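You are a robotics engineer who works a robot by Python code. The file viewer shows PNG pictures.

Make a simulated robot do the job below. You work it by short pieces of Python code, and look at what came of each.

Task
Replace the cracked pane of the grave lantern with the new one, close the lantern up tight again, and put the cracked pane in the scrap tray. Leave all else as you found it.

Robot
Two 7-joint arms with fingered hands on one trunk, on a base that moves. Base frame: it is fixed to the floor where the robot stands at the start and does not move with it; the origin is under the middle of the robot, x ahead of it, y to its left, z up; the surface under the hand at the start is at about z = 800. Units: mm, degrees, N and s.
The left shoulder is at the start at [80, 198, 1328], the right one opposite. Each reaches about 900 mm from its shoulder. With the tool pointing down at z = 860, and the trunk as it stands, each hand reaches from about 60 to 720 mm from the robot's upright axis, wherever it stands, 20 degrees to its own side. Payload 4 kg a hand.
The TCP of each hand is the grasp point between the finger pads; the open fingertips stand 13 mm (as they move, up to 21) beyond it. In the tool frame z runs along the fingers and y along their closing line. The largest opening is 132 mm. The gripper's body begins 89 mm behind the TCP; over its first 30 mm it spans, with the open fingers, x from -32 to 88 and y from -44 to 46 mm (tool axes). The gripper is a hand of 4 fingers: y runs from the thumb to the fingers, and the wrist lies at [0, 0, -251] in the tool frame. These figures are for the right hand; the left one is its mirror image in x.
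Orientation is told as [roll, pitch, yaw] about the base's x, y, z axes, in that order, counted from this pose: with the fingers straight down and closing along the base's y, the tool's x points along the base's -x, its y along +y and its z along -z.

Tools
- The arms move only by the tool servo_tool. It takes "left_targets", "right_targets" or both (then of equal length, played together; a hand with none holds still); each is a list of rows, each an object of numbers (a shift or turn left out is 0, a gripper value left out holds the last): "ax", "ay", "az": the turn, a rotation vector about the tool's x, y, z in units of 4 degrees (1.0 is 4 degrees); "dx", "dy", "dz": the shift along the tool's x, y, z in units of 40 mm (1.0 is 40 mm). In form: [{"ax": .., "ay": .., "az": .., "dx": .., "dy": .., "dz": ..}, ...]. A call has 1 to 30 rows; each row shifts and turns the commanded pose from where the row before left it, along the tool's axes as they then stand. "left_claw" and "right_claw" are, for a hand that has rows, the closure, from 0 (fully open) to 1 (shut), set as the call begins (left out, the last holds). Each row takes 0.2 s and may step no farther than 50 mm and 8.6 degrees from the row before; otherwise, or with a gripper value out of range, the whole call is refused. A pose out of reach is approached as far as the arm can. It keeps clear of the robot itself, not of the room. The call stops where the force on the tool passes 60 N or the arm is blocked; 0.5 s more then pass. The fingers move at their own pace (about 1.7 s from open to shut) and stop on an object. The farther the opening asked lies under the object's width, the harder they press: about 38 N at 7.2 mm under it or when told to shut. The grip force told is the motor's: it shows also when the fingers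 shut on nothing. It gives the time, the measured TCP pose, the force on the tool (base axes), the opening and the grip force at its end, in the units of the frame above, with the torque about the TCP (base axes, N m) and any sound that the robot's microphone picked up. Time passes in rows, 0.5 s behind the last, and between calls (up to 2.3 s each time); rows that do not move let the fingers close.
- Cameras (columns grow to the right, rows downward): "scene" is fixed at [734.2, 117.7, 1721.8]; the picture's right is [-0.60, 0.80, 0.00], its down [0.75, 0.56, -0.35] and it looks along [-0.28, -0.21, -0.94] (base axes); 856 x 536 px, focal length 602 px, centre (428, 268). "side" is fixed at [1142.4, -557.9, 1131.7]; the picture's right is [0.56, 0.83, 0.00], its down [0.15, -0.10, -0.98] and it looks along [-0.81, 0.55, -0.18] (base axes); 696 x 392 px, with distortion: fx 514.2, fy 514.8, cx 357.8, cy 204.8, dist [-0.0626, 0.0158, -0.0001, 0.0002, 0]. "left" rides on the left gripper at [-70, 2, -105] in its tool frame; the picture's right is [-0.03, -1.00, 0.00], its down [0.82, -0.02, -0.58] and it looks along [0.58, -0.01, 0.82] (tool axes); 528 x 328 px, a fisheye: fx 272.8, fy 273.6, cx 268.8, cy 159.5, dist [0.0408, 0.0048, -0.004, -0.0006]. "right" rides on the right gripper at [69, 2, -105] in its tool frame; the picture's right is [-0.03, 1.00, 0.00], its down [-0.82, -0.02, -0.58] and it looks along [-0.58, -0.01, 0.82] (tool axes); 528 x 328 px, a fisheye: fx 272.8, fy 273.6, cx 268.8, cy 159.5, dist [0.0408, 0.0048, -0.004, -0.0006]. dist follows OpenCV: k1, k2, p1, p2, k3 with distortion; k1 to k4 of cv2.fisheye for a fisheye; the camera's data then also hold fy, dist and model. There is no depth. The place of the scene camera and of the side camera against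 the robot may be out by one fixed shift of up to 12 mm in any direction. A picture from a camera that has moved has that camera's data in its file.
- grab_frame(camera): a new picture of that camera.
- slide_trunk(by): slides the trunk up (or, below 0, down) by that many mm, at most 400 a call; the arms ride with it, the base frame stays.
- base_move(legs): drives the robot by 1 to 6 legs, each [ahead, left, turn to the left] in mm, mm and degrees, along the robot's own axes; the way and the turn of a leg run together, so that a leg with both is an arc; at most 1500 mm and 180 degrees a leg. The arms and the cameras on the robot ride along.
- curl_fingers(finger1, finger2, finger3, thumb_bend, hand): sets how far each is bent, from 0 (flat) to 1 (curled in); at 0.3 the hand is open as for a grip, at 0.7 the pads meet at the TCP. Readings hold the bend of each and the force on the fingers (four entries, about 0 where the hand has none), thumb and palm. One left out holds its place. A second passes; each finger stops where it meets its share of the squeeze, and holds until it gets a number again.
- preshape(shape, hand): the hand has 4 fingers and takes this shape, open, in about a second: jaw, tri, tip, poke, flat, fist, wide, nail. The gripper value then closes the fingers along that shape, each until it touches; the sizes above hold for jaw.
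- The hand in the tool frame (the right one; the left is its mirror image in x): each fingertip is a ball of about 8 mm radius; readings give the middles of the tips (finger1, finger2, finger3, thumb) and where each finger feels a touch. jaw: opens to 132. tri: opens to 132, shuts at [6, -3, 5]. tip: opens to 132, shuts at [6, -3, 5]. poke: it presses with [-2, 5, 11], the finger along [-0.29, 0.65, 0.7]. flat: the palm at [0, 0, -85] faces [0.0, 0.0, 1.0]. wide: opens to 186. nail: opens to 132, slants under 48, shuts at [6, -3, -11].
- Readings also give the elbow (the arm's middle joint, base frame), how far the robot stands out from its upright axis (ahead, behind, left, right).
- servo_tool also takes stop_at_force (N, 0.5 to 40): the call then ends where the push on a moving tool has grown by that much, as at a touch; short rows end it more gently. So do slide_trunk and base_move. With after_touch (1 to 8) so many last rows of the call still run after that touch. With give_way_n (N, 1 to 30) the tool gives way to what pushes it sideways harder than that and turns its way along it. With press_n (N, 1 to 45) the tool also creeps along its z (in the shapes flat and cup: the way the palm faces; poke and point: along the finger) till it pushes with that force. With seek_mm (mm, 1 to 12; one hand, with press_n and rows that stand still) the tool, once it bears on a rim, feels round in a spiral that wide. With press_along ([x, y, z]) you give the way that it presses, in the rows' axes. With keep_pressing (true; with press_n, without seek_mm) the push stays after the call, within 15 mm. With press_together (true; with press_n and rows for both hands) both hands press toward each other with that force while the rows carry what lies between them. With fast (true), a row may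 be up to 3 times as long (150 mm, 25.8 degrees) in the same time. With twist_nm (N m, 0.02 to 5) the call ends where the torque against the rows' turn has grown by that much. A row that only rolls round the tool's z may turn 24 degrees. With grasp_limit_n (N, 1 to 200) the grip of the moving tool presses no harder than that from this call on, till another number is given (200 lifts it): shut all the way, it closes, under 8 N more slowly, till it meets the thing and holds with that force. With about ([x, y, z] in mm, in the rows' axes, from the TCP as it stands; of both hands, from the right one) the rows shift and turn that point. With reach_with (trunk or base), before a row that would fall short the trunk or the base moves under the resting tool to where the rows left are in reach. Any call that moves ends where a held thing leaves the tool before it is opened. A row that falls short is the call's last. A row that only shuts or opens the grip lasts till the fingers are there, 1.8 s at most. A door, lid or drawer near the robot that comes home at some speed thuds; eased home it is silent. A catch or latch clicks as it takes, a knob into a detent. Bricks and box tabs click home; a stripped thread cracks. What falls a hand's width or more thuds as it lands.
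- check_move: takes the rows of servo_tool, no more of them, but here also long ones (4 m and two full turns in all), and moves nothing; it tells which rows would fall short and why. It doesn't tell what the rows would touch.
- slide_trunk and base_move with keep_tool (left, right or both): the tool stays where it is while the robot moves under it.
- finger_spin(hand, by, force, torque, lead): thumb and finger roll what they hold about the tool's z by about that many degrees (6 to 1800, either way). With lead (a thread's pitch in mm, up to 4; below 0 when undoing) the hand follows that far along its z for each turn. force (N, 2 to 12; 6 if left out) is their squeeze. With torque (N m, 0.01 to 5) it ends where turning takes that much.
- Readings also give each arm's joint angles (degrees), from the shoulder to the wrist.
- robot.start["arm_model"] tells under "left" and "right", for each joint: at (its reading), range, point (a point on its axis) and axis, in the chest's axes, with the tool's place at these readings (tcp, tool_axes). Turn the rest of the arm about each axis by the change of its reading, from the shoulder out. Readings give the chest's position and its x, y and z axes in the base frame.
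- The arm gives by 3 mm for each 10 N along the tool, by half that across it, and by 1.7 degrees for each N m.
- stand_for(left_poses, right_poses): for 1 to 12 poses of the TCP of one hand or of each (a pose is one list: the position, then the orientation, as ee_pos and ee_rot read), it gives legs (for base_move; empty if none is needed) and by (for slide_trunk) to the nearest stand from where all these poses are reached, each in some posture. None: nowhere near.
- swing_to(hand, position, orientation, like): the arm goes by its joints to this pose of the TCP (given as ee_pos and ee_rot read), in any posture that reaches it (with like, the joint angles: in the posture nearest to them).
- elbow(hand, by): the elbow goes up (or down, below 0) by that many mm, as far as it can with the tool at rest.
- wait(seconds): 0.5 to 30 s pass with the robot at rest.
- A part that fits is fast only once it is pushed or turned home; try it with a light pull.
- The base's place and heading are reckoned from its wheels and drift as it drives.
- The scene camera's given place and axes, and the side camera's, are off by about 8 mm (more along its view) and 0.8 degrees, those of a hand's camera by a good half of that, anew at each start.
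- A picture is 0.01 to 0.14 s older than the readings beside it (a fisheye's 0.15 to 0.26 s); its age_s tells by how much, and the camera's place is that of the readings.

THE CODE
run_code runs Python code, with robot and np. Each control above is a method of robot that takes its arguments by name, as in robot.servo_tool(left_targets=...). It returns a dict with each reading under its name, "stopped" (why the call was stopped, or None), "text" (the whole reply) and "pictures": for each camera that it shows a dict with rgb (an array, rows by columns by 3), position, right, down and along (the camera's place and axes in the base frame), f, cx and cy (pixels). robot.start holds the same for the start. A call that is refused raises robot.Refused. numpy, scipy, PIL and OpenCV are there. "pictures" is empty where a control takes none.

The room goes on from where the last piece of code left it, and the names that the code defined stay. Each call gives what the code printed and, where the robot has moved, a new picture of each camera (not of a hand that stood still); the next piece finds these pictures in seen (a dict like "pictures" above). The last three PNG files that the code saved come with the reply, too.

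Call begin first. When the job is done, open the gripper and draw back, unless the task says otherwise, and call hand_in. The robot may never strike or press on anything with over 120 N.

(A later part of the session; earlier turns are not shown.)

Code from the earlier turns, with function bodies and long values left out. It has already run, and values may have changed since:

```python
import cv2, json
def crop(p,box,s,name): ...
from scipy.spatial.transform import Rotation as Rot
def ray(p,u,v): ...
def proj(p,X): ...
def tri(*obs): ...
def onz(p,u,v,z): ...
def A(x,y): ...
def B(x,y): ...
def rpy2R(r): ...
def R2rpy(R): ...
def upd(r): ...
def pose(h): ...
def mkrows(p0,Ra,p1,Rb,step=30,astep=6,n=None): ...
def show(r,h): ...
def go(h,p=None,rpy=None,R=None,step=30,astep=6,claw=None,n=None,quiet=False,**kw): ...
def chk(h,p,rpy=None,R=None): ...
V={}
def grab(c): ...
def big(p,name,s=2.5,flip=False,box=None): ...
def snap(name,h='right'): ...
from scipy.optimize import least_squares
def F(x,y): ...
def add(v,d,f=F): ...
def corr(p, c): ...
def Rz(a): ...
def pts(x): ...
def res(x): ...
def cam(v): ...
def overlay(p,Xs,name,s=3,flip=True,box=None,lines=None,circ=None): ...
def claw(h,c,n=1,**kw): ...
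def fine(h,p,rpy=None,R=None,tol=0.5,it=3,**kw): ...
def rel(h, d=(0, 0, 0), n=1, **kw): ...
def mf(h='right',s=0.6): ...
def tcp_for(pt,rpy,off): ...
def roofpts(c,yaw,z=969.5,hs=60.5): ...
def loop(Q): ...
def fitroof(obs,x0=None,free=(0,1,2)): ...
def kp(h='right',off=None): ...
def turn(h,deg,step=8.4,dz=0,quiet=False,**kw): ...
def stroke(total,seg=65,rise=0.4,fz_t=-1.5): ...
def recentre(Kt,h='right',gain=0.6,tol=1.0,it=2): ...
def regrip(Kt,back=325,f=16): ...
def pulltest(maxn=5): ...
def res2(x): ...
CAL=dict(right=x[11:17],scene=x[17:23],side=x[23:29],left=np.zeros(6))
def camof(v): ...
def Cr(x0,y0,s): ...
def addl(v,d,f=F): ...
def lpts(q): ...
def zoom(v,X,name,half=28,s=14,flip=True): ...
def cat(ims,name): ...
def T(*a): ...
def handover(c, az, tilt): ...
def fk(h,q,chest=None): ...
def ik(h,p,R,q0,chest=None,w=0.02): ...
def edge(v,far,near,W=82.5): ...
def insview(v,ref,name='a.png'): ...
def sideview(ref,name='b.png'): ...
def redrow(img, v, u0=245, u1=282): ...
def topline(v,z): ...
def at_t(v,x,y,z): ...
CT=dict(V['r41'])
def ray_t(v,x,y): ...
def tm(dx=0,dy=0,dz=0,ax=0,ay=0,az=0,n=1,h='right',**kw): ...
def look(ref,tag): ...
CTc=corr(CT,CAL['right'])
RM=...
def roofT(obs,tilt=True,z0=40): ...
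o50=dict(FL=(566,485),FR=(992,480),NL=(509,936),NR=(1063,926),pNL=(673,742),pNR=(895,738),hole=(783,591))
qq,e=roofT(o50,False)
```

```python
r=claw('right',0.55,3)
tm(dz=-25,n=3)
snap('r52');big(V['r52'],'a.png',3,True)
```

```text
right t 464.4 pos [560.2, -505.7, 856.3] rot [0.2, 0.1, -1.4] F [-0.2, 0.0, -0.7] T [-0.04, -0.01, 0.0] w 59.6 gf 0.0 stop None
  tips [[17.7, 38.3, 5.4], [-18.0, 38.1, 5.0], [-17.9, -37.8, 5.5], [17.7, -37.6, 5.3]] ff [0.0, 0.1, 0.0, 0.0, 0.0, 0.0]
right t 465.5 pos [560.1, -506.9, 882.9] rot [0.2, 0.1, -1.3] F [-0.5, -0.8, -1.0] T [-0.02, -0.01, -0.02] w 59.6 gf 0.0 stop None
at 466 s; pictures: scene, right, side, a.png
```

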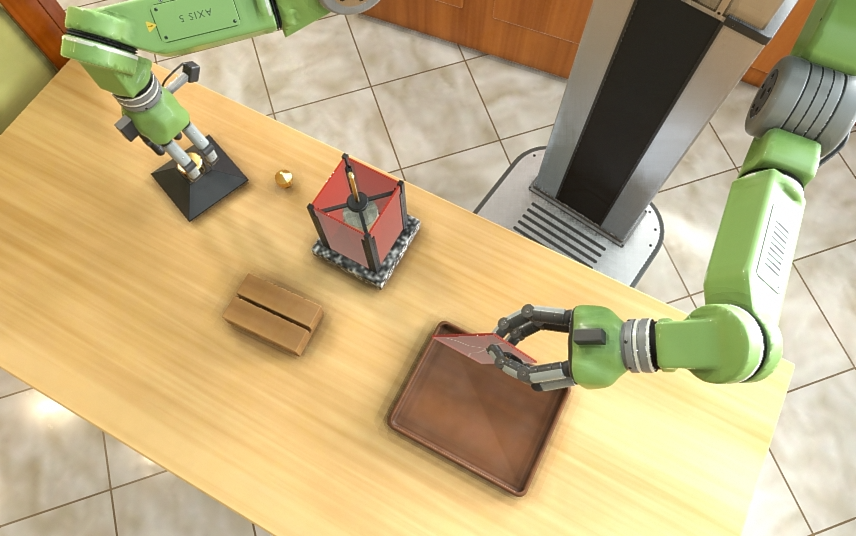

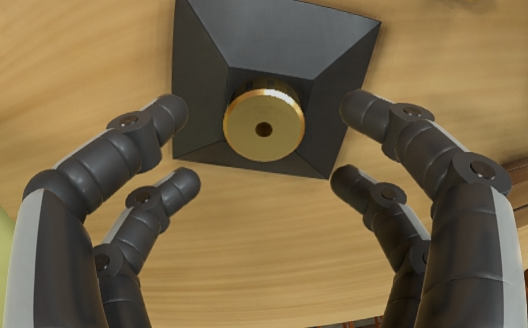

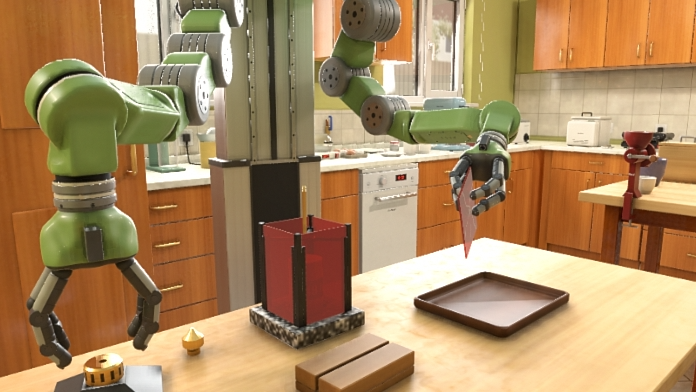

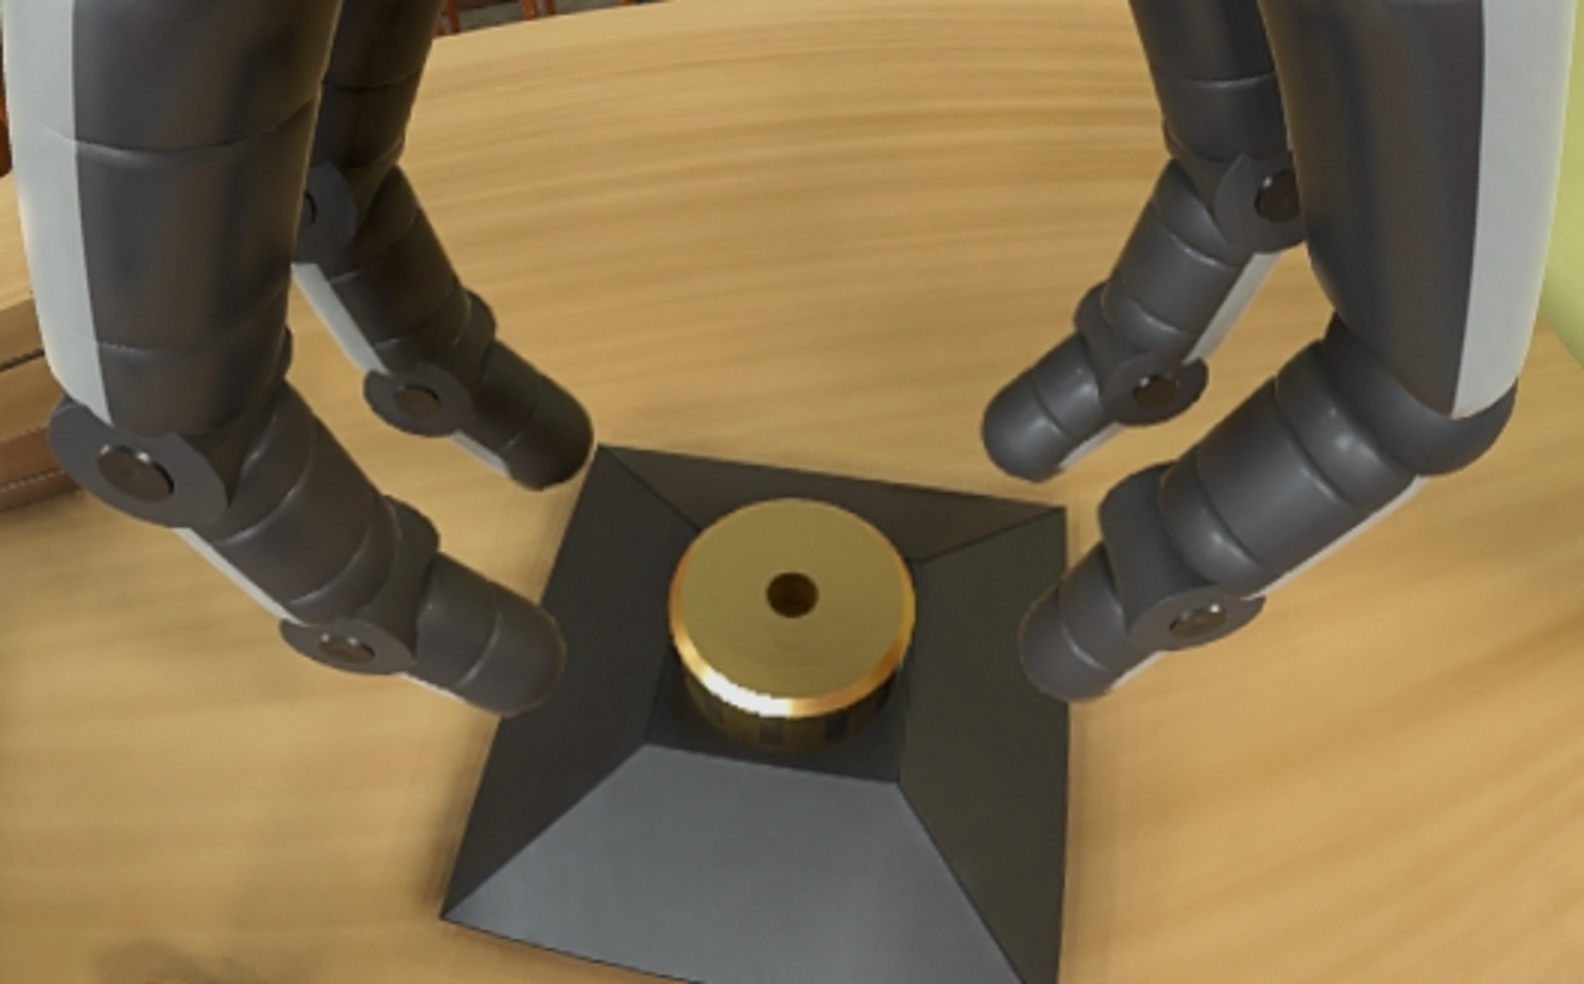

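```python
qq,e=roofT(dict(FL=(598,444),FR=(1065,508),NL=(440,917),pNL=(645,744),pNR=(898,781),hole=(792,594)),False,20);print(qq,e)
def tmove(dp,rv=(0,0,0),n=4,h='right',**kw):
    rows=mkrows(np.zeros(3),np.eye(3),np.array(dp,float),Rot.from_rotvec(np.radians(rv)).as_matrix(),n=n)
    r=upd(robot.servo_tool(**{h+'_targets':rows},**kw));show(r,h);return r
dp=qq[:3]-Rz(qq[3])@np.array([18.3,0,0]);dp[2]=0
tmove(dp,(0,0,qq[3]),n=5)
tm(dz=qq[2]+5.5,n=7,stop_at_force=3)
r=claw('right',0.66,2)
snap('r53');big(V['r53'],'a.png',3,True)
```

```text
[-1.56 -0.26 23.58 10.35  0.    0.  ] [ 0.11  0.72  0.95  1.23 -0.33  1.09  0.2  -0.15 -0.47 -1.47 -0.27 -0.6 ]
right t 467.4 pos [582.0, -508.9, 880.9] rot [-0.2, 0.2, -11.8] F [-0.4, 1.2, 0.0] T [-0.01, 0.0, 0.05] w 59.6 gf 0.1 stop None
right t 469.2 pos [582.4, -510.5, 851.7] rot [-0.2, 0.2, -11.8] F [-0.2, -0.7, 0.3] T [0.0, -0.02, 0.0] w 59.6 gf 0.1 stop None
right t 470.3 pos [582.4, -510.3, 851.9] rot [-0.2, 0.1, -11.8] F [-1.3, -0.5, -0.3] T [0.02, 0.0, -0.01] w 44.7 gf 0.0 stop None
  tips [[17.5, 30.8, 4.7], [-18.8, 28.6, 4.7], [-18.4, -29.9, 4.7], [18.0, -31.4, 5.2]] ff [0.1, 0.0, 0.0, 0.0, 0.1, 0.1]
at 471 s; pictures: scene, right, side, a.png
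```

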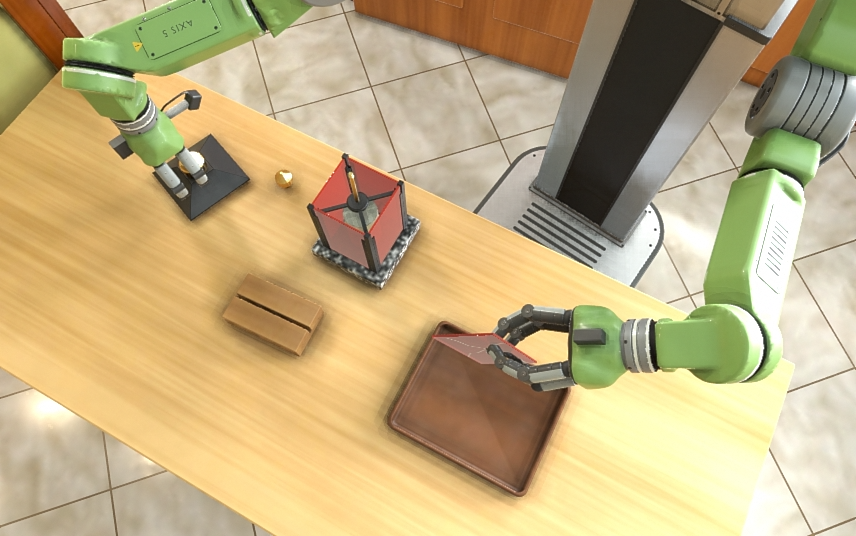

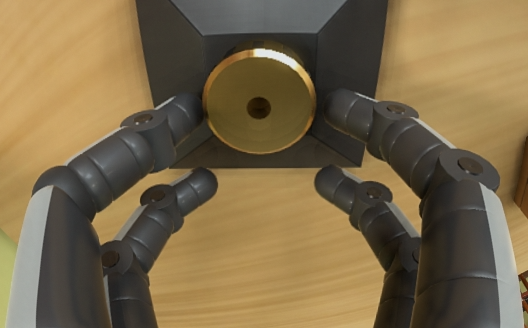

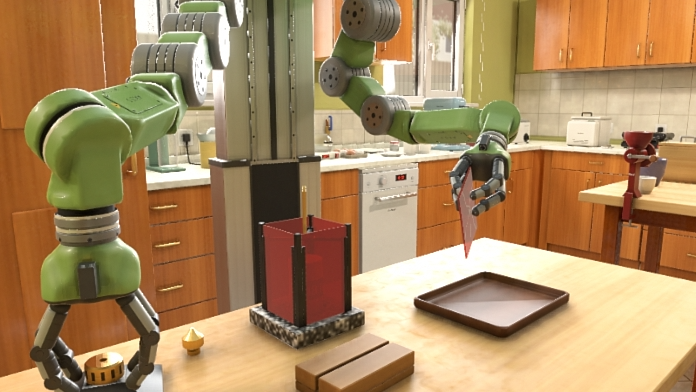

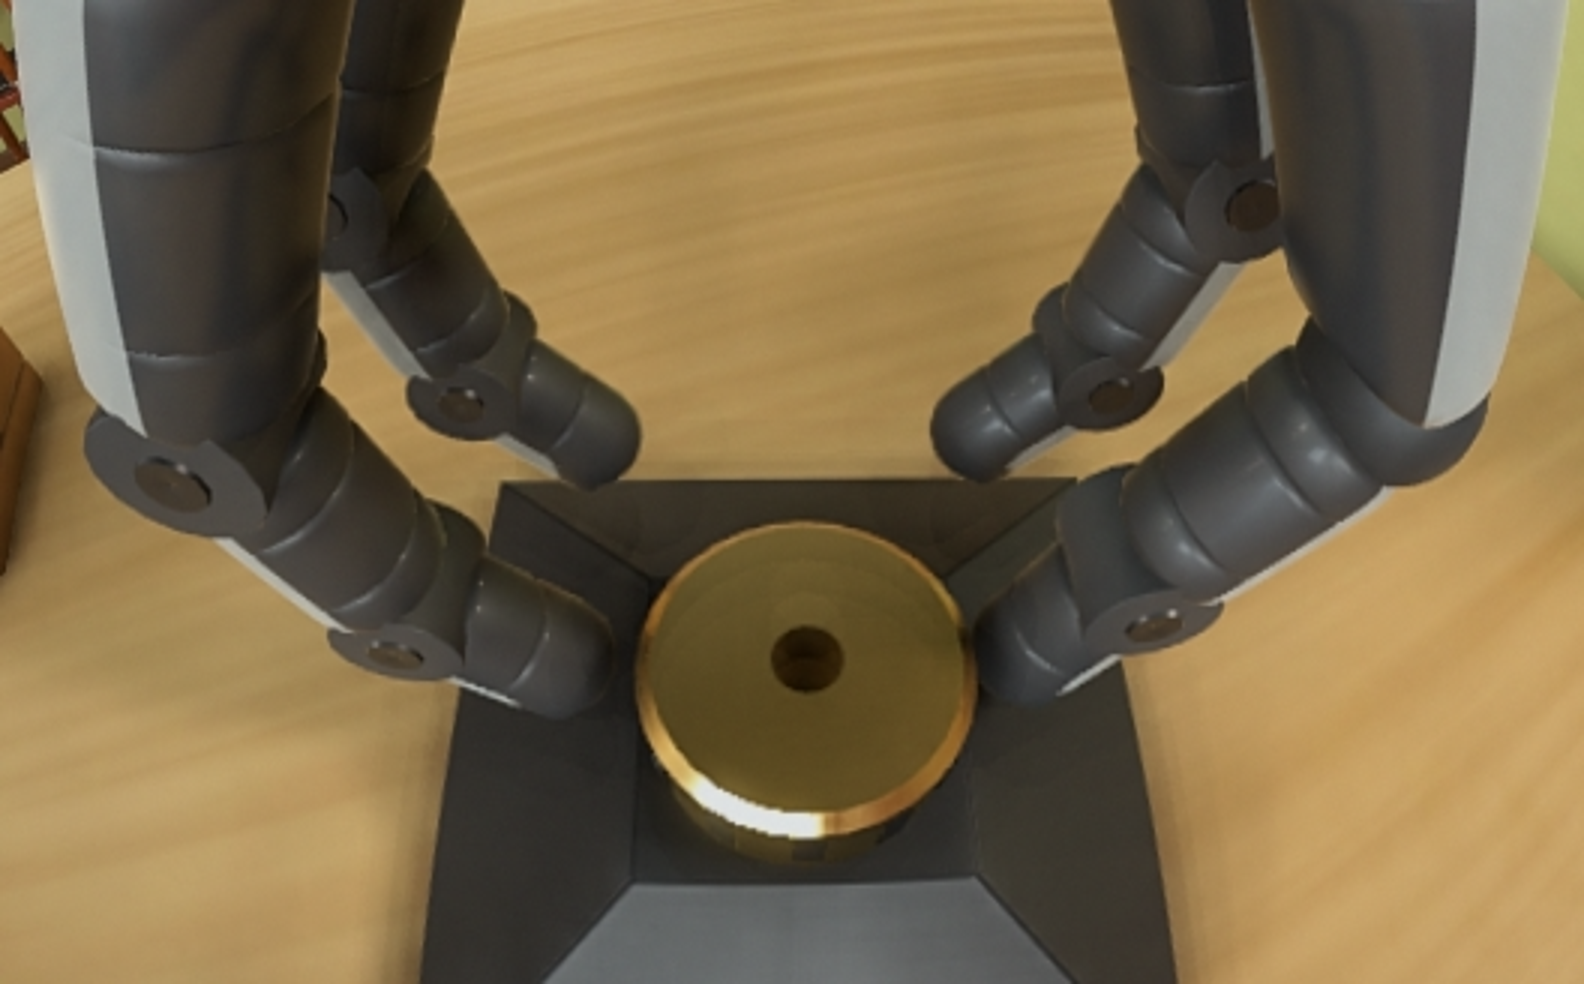

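```python
qq,e=roofT(dict(FL=(501,481),FR=(1077,478),pNL=(634,883),pNR=(973,876),hole=(807,658)),False,-5);print(qq,e)
```

```text
[23.37 -0.73 -6.2   0.33  0.    0.  ] [-1.03  0.19  0.88  0.54  0.82  0.35 -1.08  0.01  0.27 -0.81]
at 471 s; pictures: none, as the robot has not moved
```

```python
tm(dx=4.2,dy=-0.6,n=3)
snap('r54');big(V['r54'],'a.png',3,True)
def hole_px(v,guess):
    im=V[v]['rgb'].astype(float).sum(2);u,w=[int(round(a)) for a in F(*guess)]
    sub=cv2.GaussianBlur(im,(0,0),1.0)[w-22:w+23,u-22:u+23]
    thr=(np.median(sub)+np.percentile(sub,3))/2
    n,lab,st,cen=cv2.connectedComponentsWithStats((sub<thr).astype(np.uint8))
    k=1+np.argmax(st[1:,4]);cu,cv_=cen[k]+[u-22,w-22]
    return (1584-(cu+.5)*3,984-(cv_+.5)*3),st[k,4]
h,a=hole_px('r54',(800,630));print(h,a,at_t('',*h,-6.2))
```

```text
right t 472.0 pos [579.0, -509.1, 851.6] rot [-0.2, 0.1, -11.8] F [0.3, -0.1, 0.5] T [-0.03, 0.01, -0.02] w 45.0 gf 0.1 stop None
(np.float64(805.1129032258065), np.float64(625.1451612903226)) 372 [18.72 -0.76 -6.2 ]
at 473 s; pictures: scene, right, side, a.png
```

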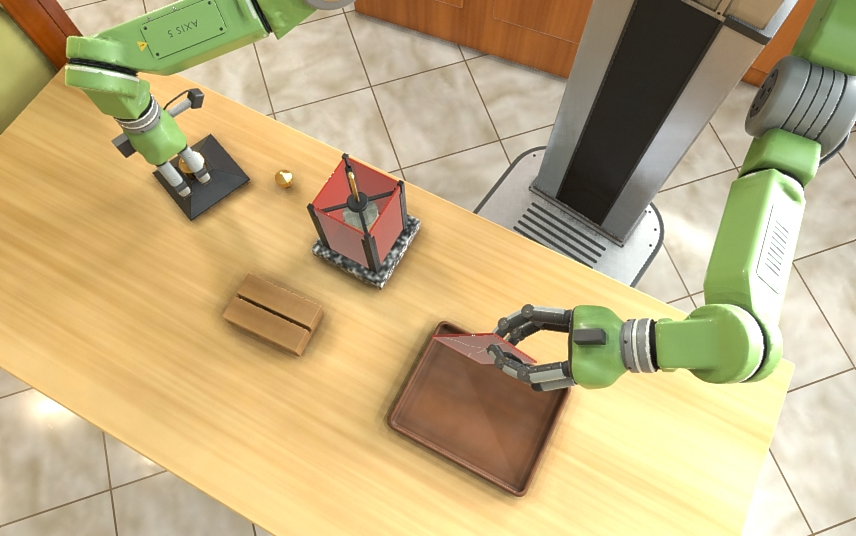

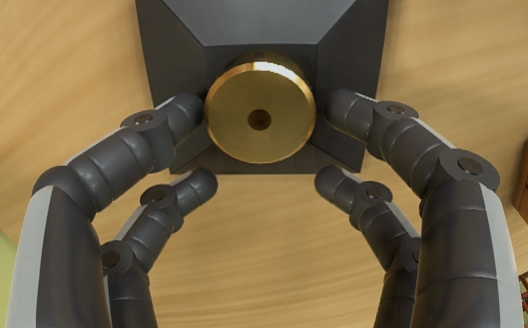

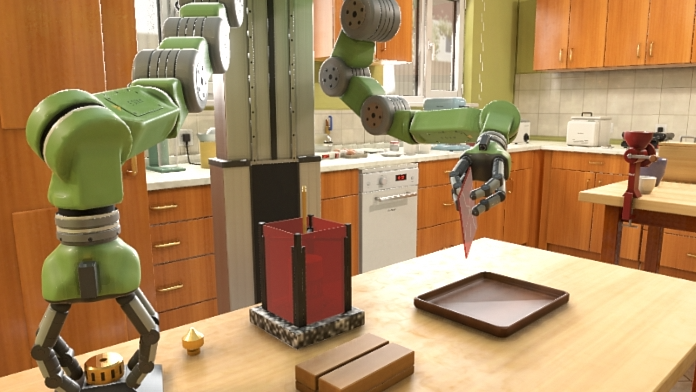

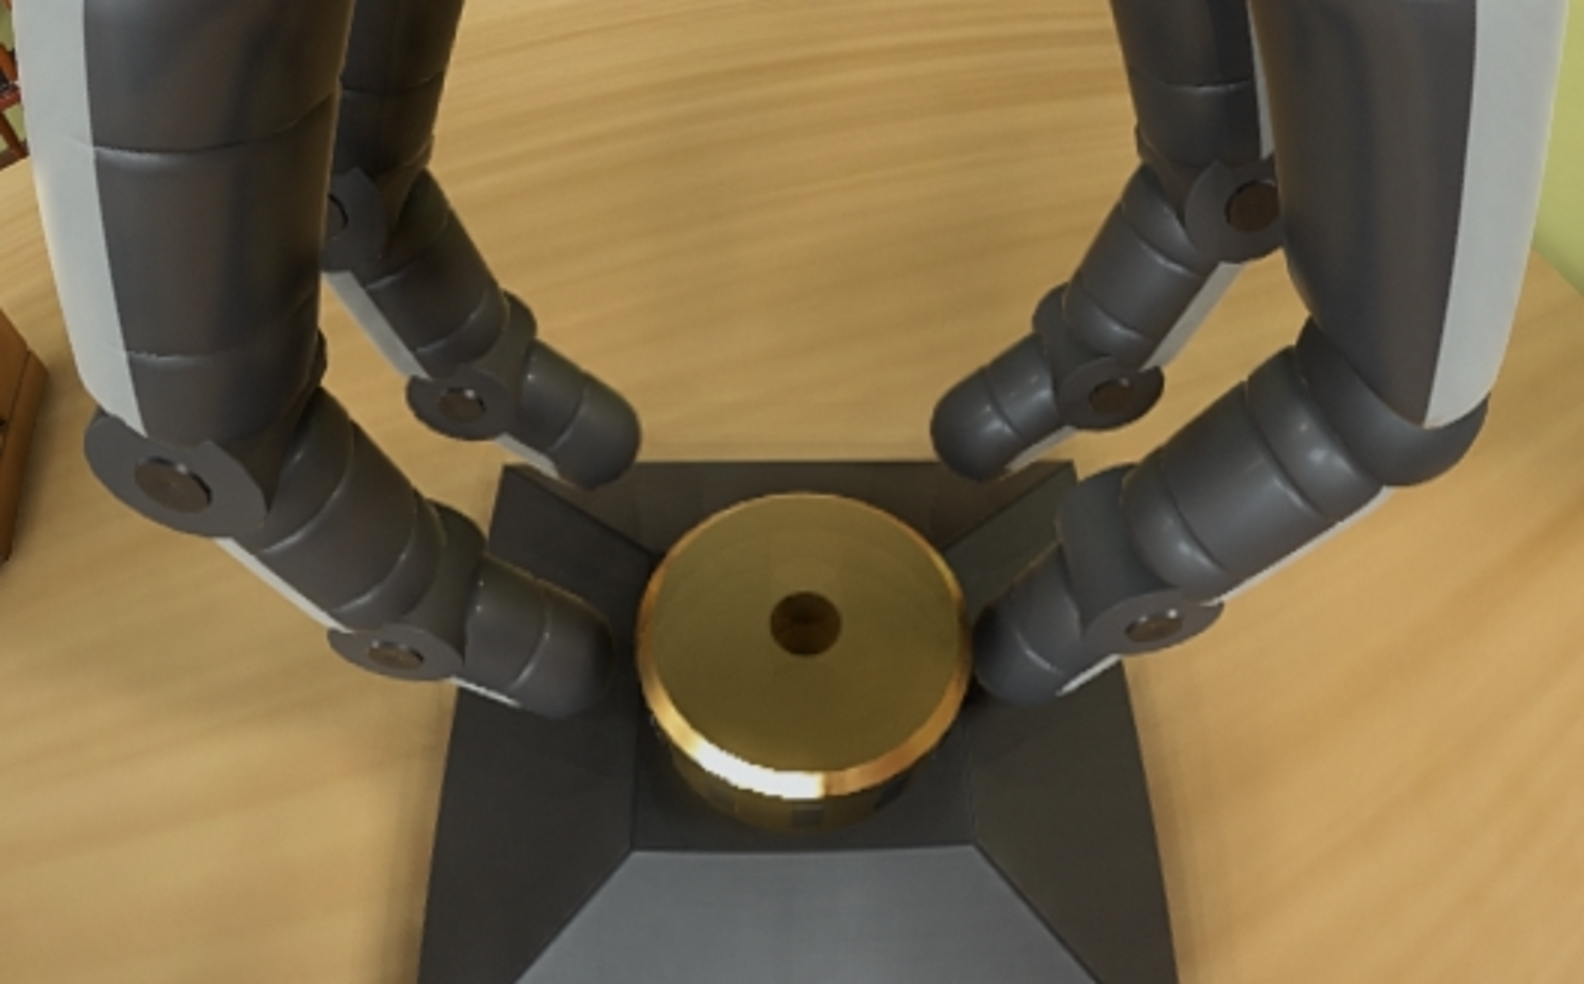

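```python
r=claw('right',1.0,6,grasp_limit_n=18);mf()
snap('r55')
rel('right',(0,0,25),n=5);mf()
snap('r56');big(V['r56'],'a.png',3,True)
for v in('r55','r56'):
    h,a=hole_px(v,(800,630));print(h,a,at_t('',*h,-6.2))
crop(grab('side'),(0,200,260,392),4,'c.png')
```

```text
right t 474.6 pos [578.6, -508.3, 850.4] rot [-0.2, 0.1, -11.8] F [-0.7, 0.9, -0.6] T [-0.02, -0.03, -0.05] w 24.0 gf 13.3 stop None
  tips [[18.5, 24.3, 5.3], [-18.2, 4.9, 3.8], [-18.2, -4.4, 4.1], [18.6, -24.6, 5.0]] ff [11.6, 0.0, 0.0, 0.1, 11.4, 0.1]
  meanF [0.39, 0.25, 0.1] T [0.01, 0.0, 0.0] pos [578.2, -509.6, 851.1] [-0.2, 0.1, -11.8] ff [0.1, 0.0, 0.0, 0.0, 0.0, 0.0] None
right t 476.5 pos [578.6, -509.1, 851.0] rot [-0.2, 0.1, -11.8] F [-0.9, -0.1, 0.3] T [0.0, -0.04, 0.02] w 0.1 gf 18.2 stop stopped in row 1 (right hand): the held thing left the tool; the commanded pose is now the measured one
  meanF [-0.29, -0.06, -0.32] T [0.01, 0.0, -0.02] pos [578.4, -509.1, 850.9] [-0.2, 0.1, -11.8] ff [0.0, 0.1, 0.0, 0.0, 0.0, 0.1] None
(np.float64(807.9654788418709), np.float64(670.4866369710468)) 449 [24.67 -0.91 -6.2 ]
(np.float64(800.2739999999999), np.float64(666.45)) 500 [24.14 -0.02 -6.2 ]
at 478 s; pictures: scene, right, side, a.png, c.png
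```

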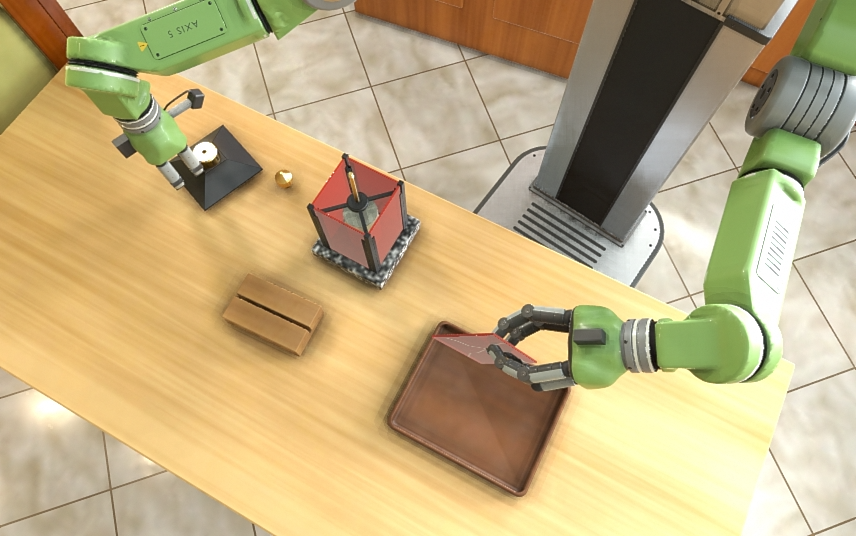

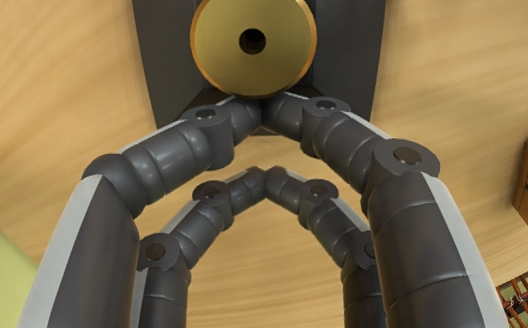

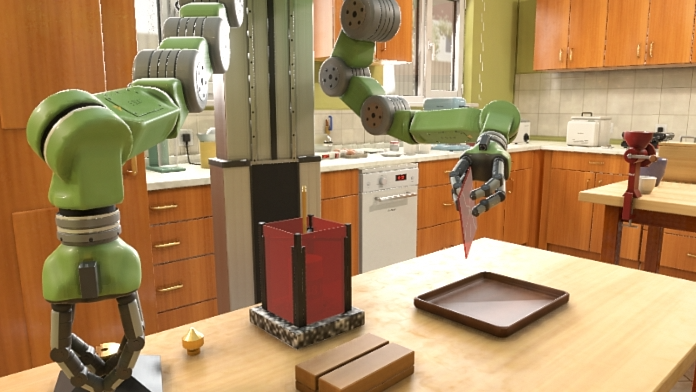

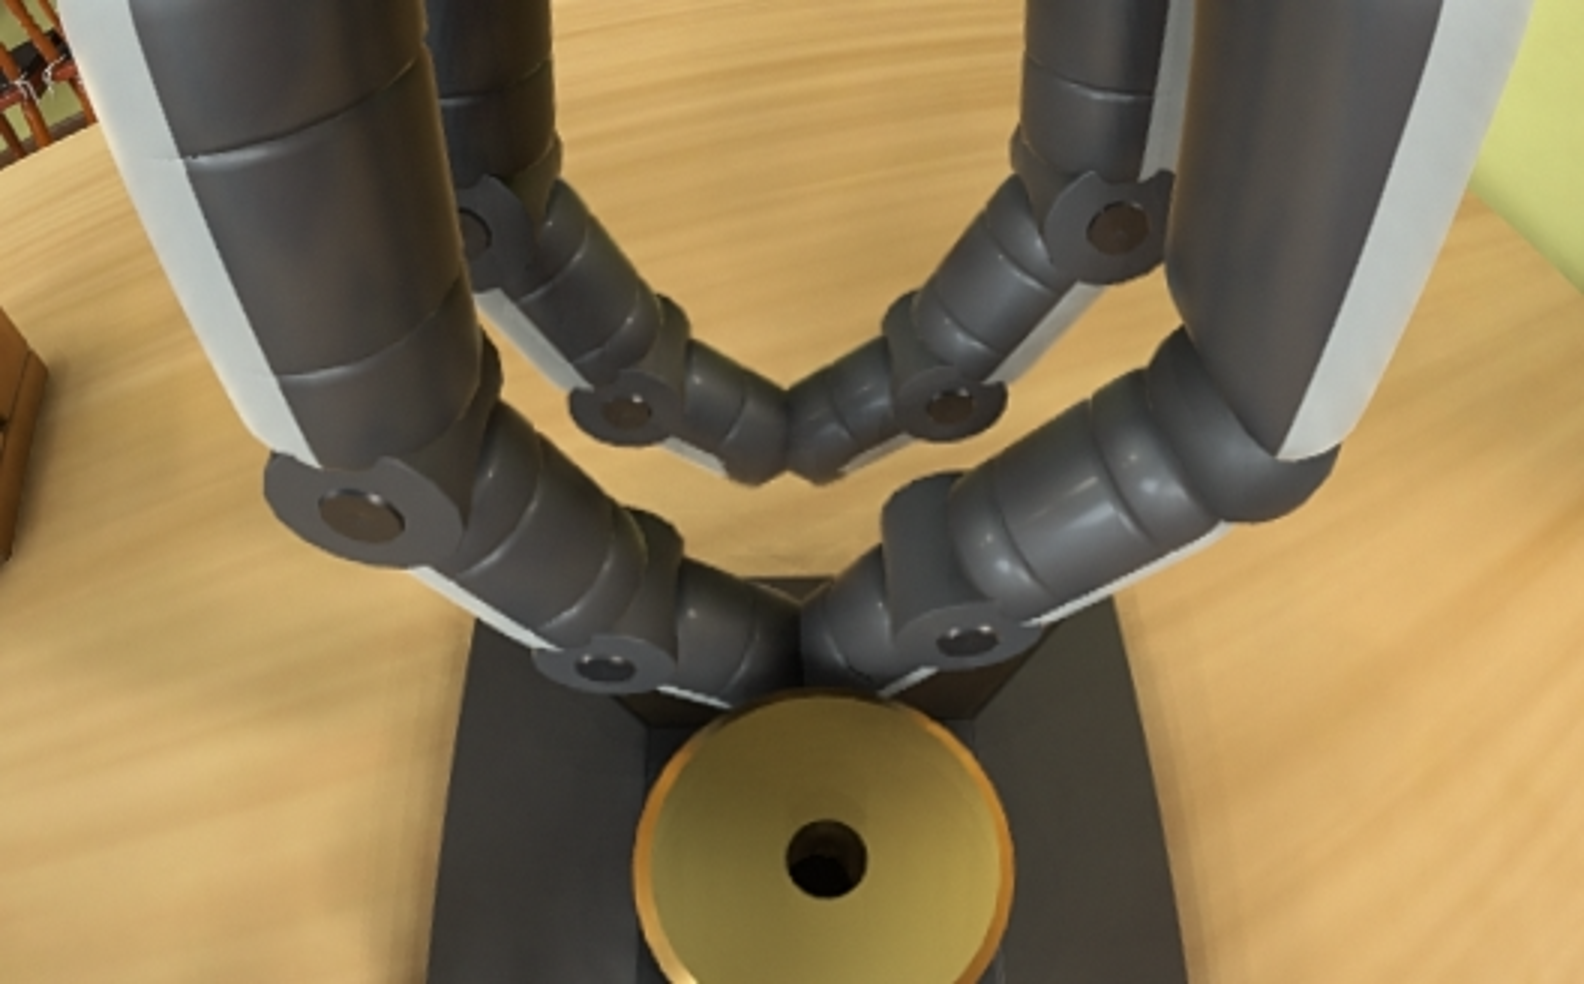

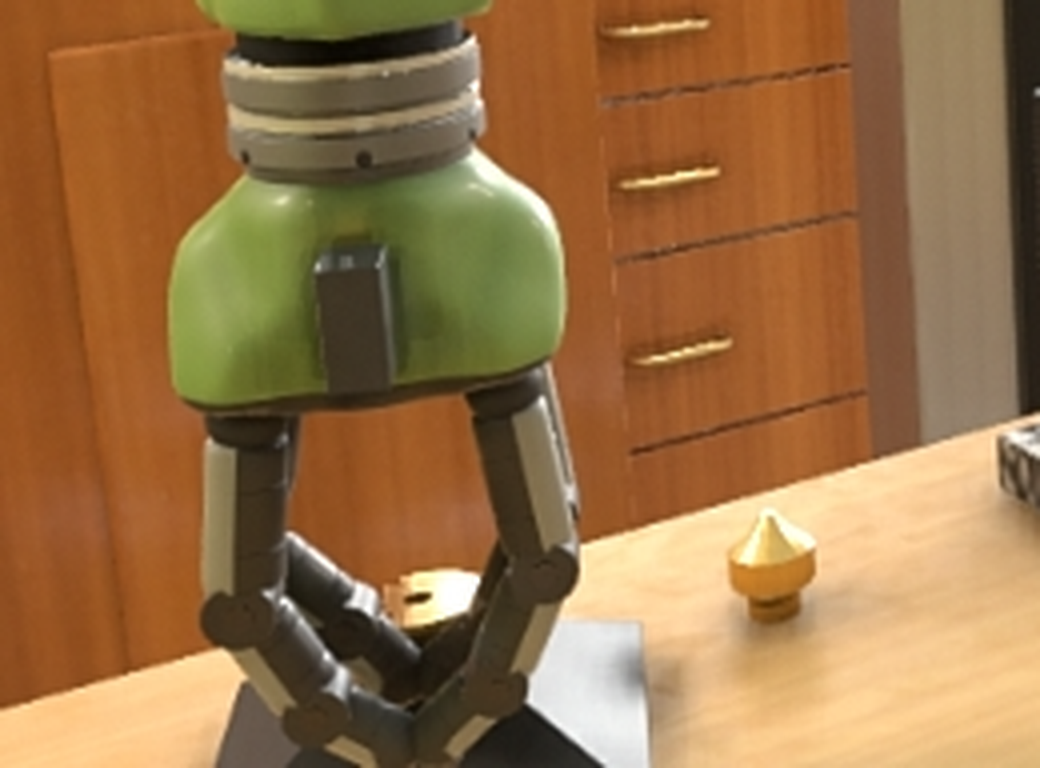

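```python
tm(dx=-3,dz=-5,n=2)
tm(dz=-40,n=4)
r=claw('right',0.55,2)
tm(dx=55,n=5)
snap('r57');big(V['r57'],'a.png',3,True)
```

```text
right t 478.3 pos [580.1, -510.6, 858.6] rot [-0.2, 0.1, -11.9] F [0.3, -0.4, -1.0] T [-0.04, -0.01, 0.01] w 0.1 gf 18.0 stop None
right t 479.7 pos [583.9, -509.0, 896.9] rot [-0.2, 0.1, -11.8] F [-0.5, 0.6, 0.3] T [0.0, 0.01, -0.02] w 0.1 gf 18.1 stop None
right t 480.9 pos [581.8, -508.0, 896.0] rot [-0.2, 0.1, -11.8] F [-0.9, 0.5, -0.5] T [0.01, -0.03, 0.0] w 58.6 gf 0.0 stop None
  tips [[17.8, 37.1, 4.6], [-17.9, 37.1, 5.4], [-17.6, -36.7, 6.2], [17.8, -37.6, 4.9]] ff [0.0, 0.1, 0.0, 0.0, 0.0, 0.0]
right t 482.9 pos [527.0, -497.7, 895.3] rot [-0.2, 0.1, -11.8] F [-0.2, -0.7, 0.0] T [-0.04, -0.01, 0.03] w 58.6 gf 0.1 stop None
at 483 s; pictures: scene, right, side, a.png
```

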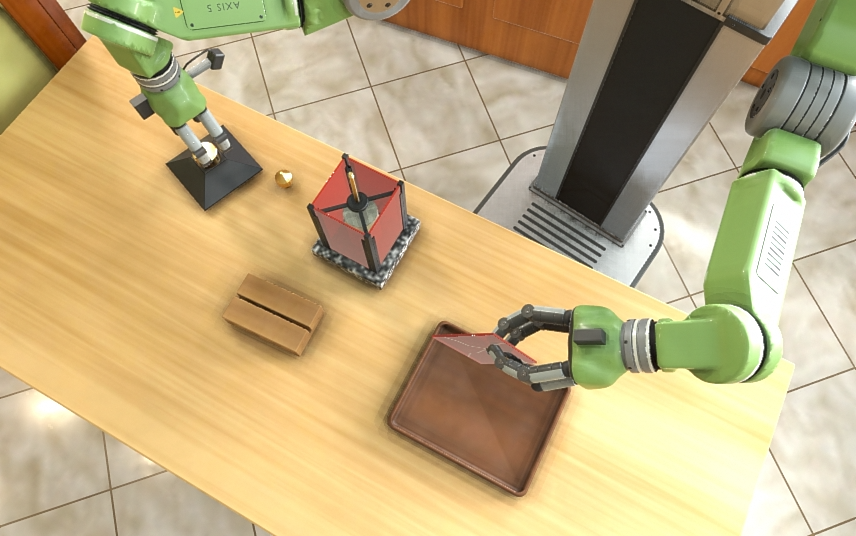

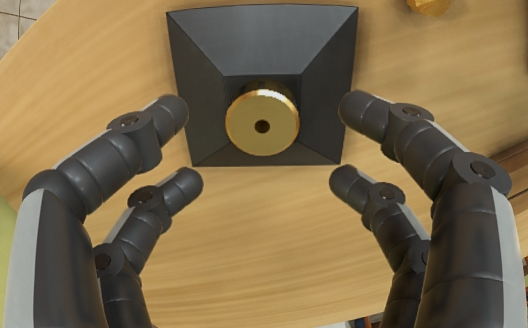

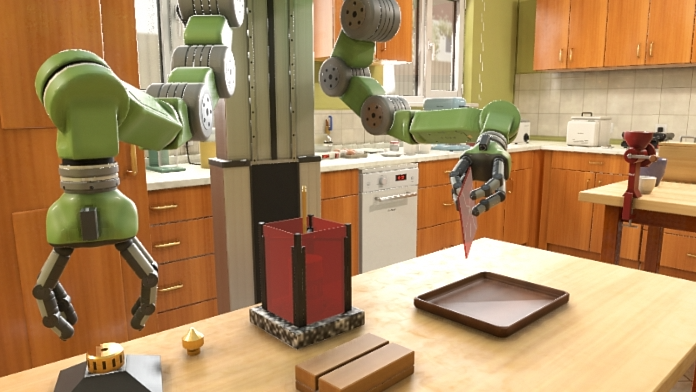

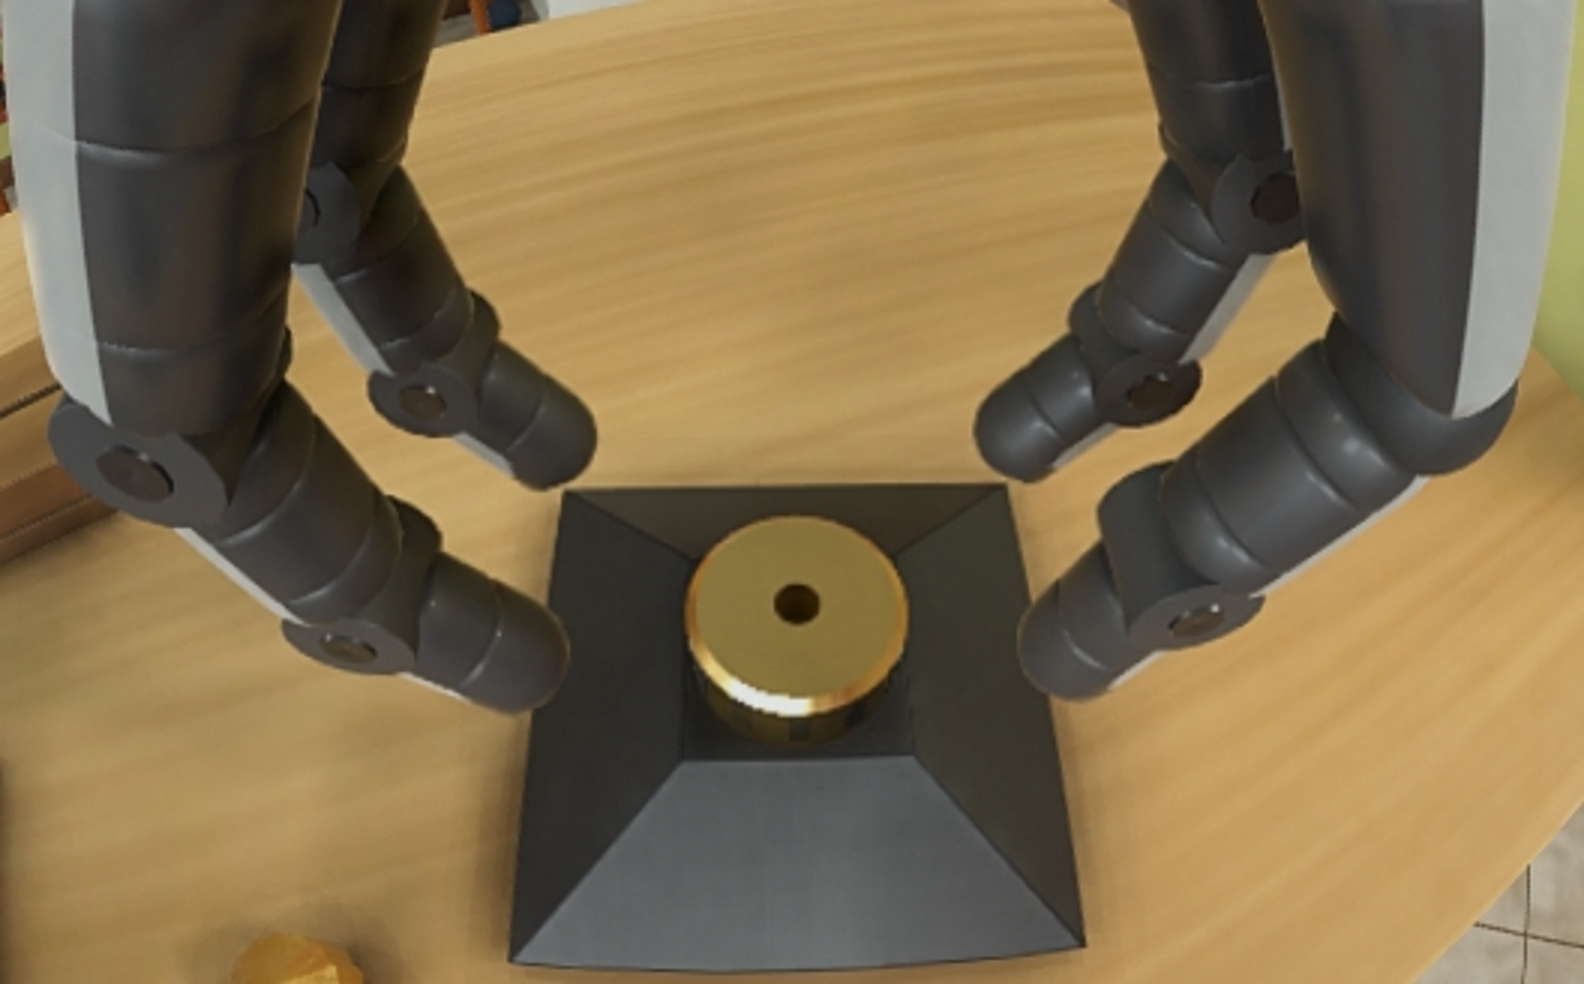

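```python
import inspect
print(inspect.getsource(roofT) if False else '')
obs=dict(FL=(563,490), FR=(1007,485), NL=(508,963), NR=(1086,946), pNL=(682,760), pNR=(915,755), hole=(796,604))
try:
    print(roofT(obs,False,40))
except Exception as e:
    print('err',e)
print(pose('right'),pose('left'))
v=snap('r58','right')
big(V['r58'],'/tmp/a.png',3,True)
s=grab('scene'); 
from PIL import Image
Image.fromarray(s['rgb']).resize((1712,1072)).save('/tmp/b.png')
```

```text
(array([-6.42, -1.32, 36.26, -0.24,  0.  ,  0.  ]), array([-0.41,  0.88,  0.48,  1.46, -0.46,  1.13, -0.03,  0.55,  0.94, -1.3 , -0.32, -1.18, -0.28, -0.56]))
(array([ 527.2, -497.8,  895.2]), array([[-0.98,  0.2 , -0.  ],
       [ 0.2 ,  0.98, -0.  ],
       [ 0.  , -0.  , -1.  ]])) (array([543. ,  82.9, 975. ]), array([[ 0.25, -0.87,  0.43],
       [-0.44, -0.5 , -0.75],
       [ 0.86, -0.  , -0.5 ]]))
at 484 s; pictures: scene, side, a.png, b.png
```

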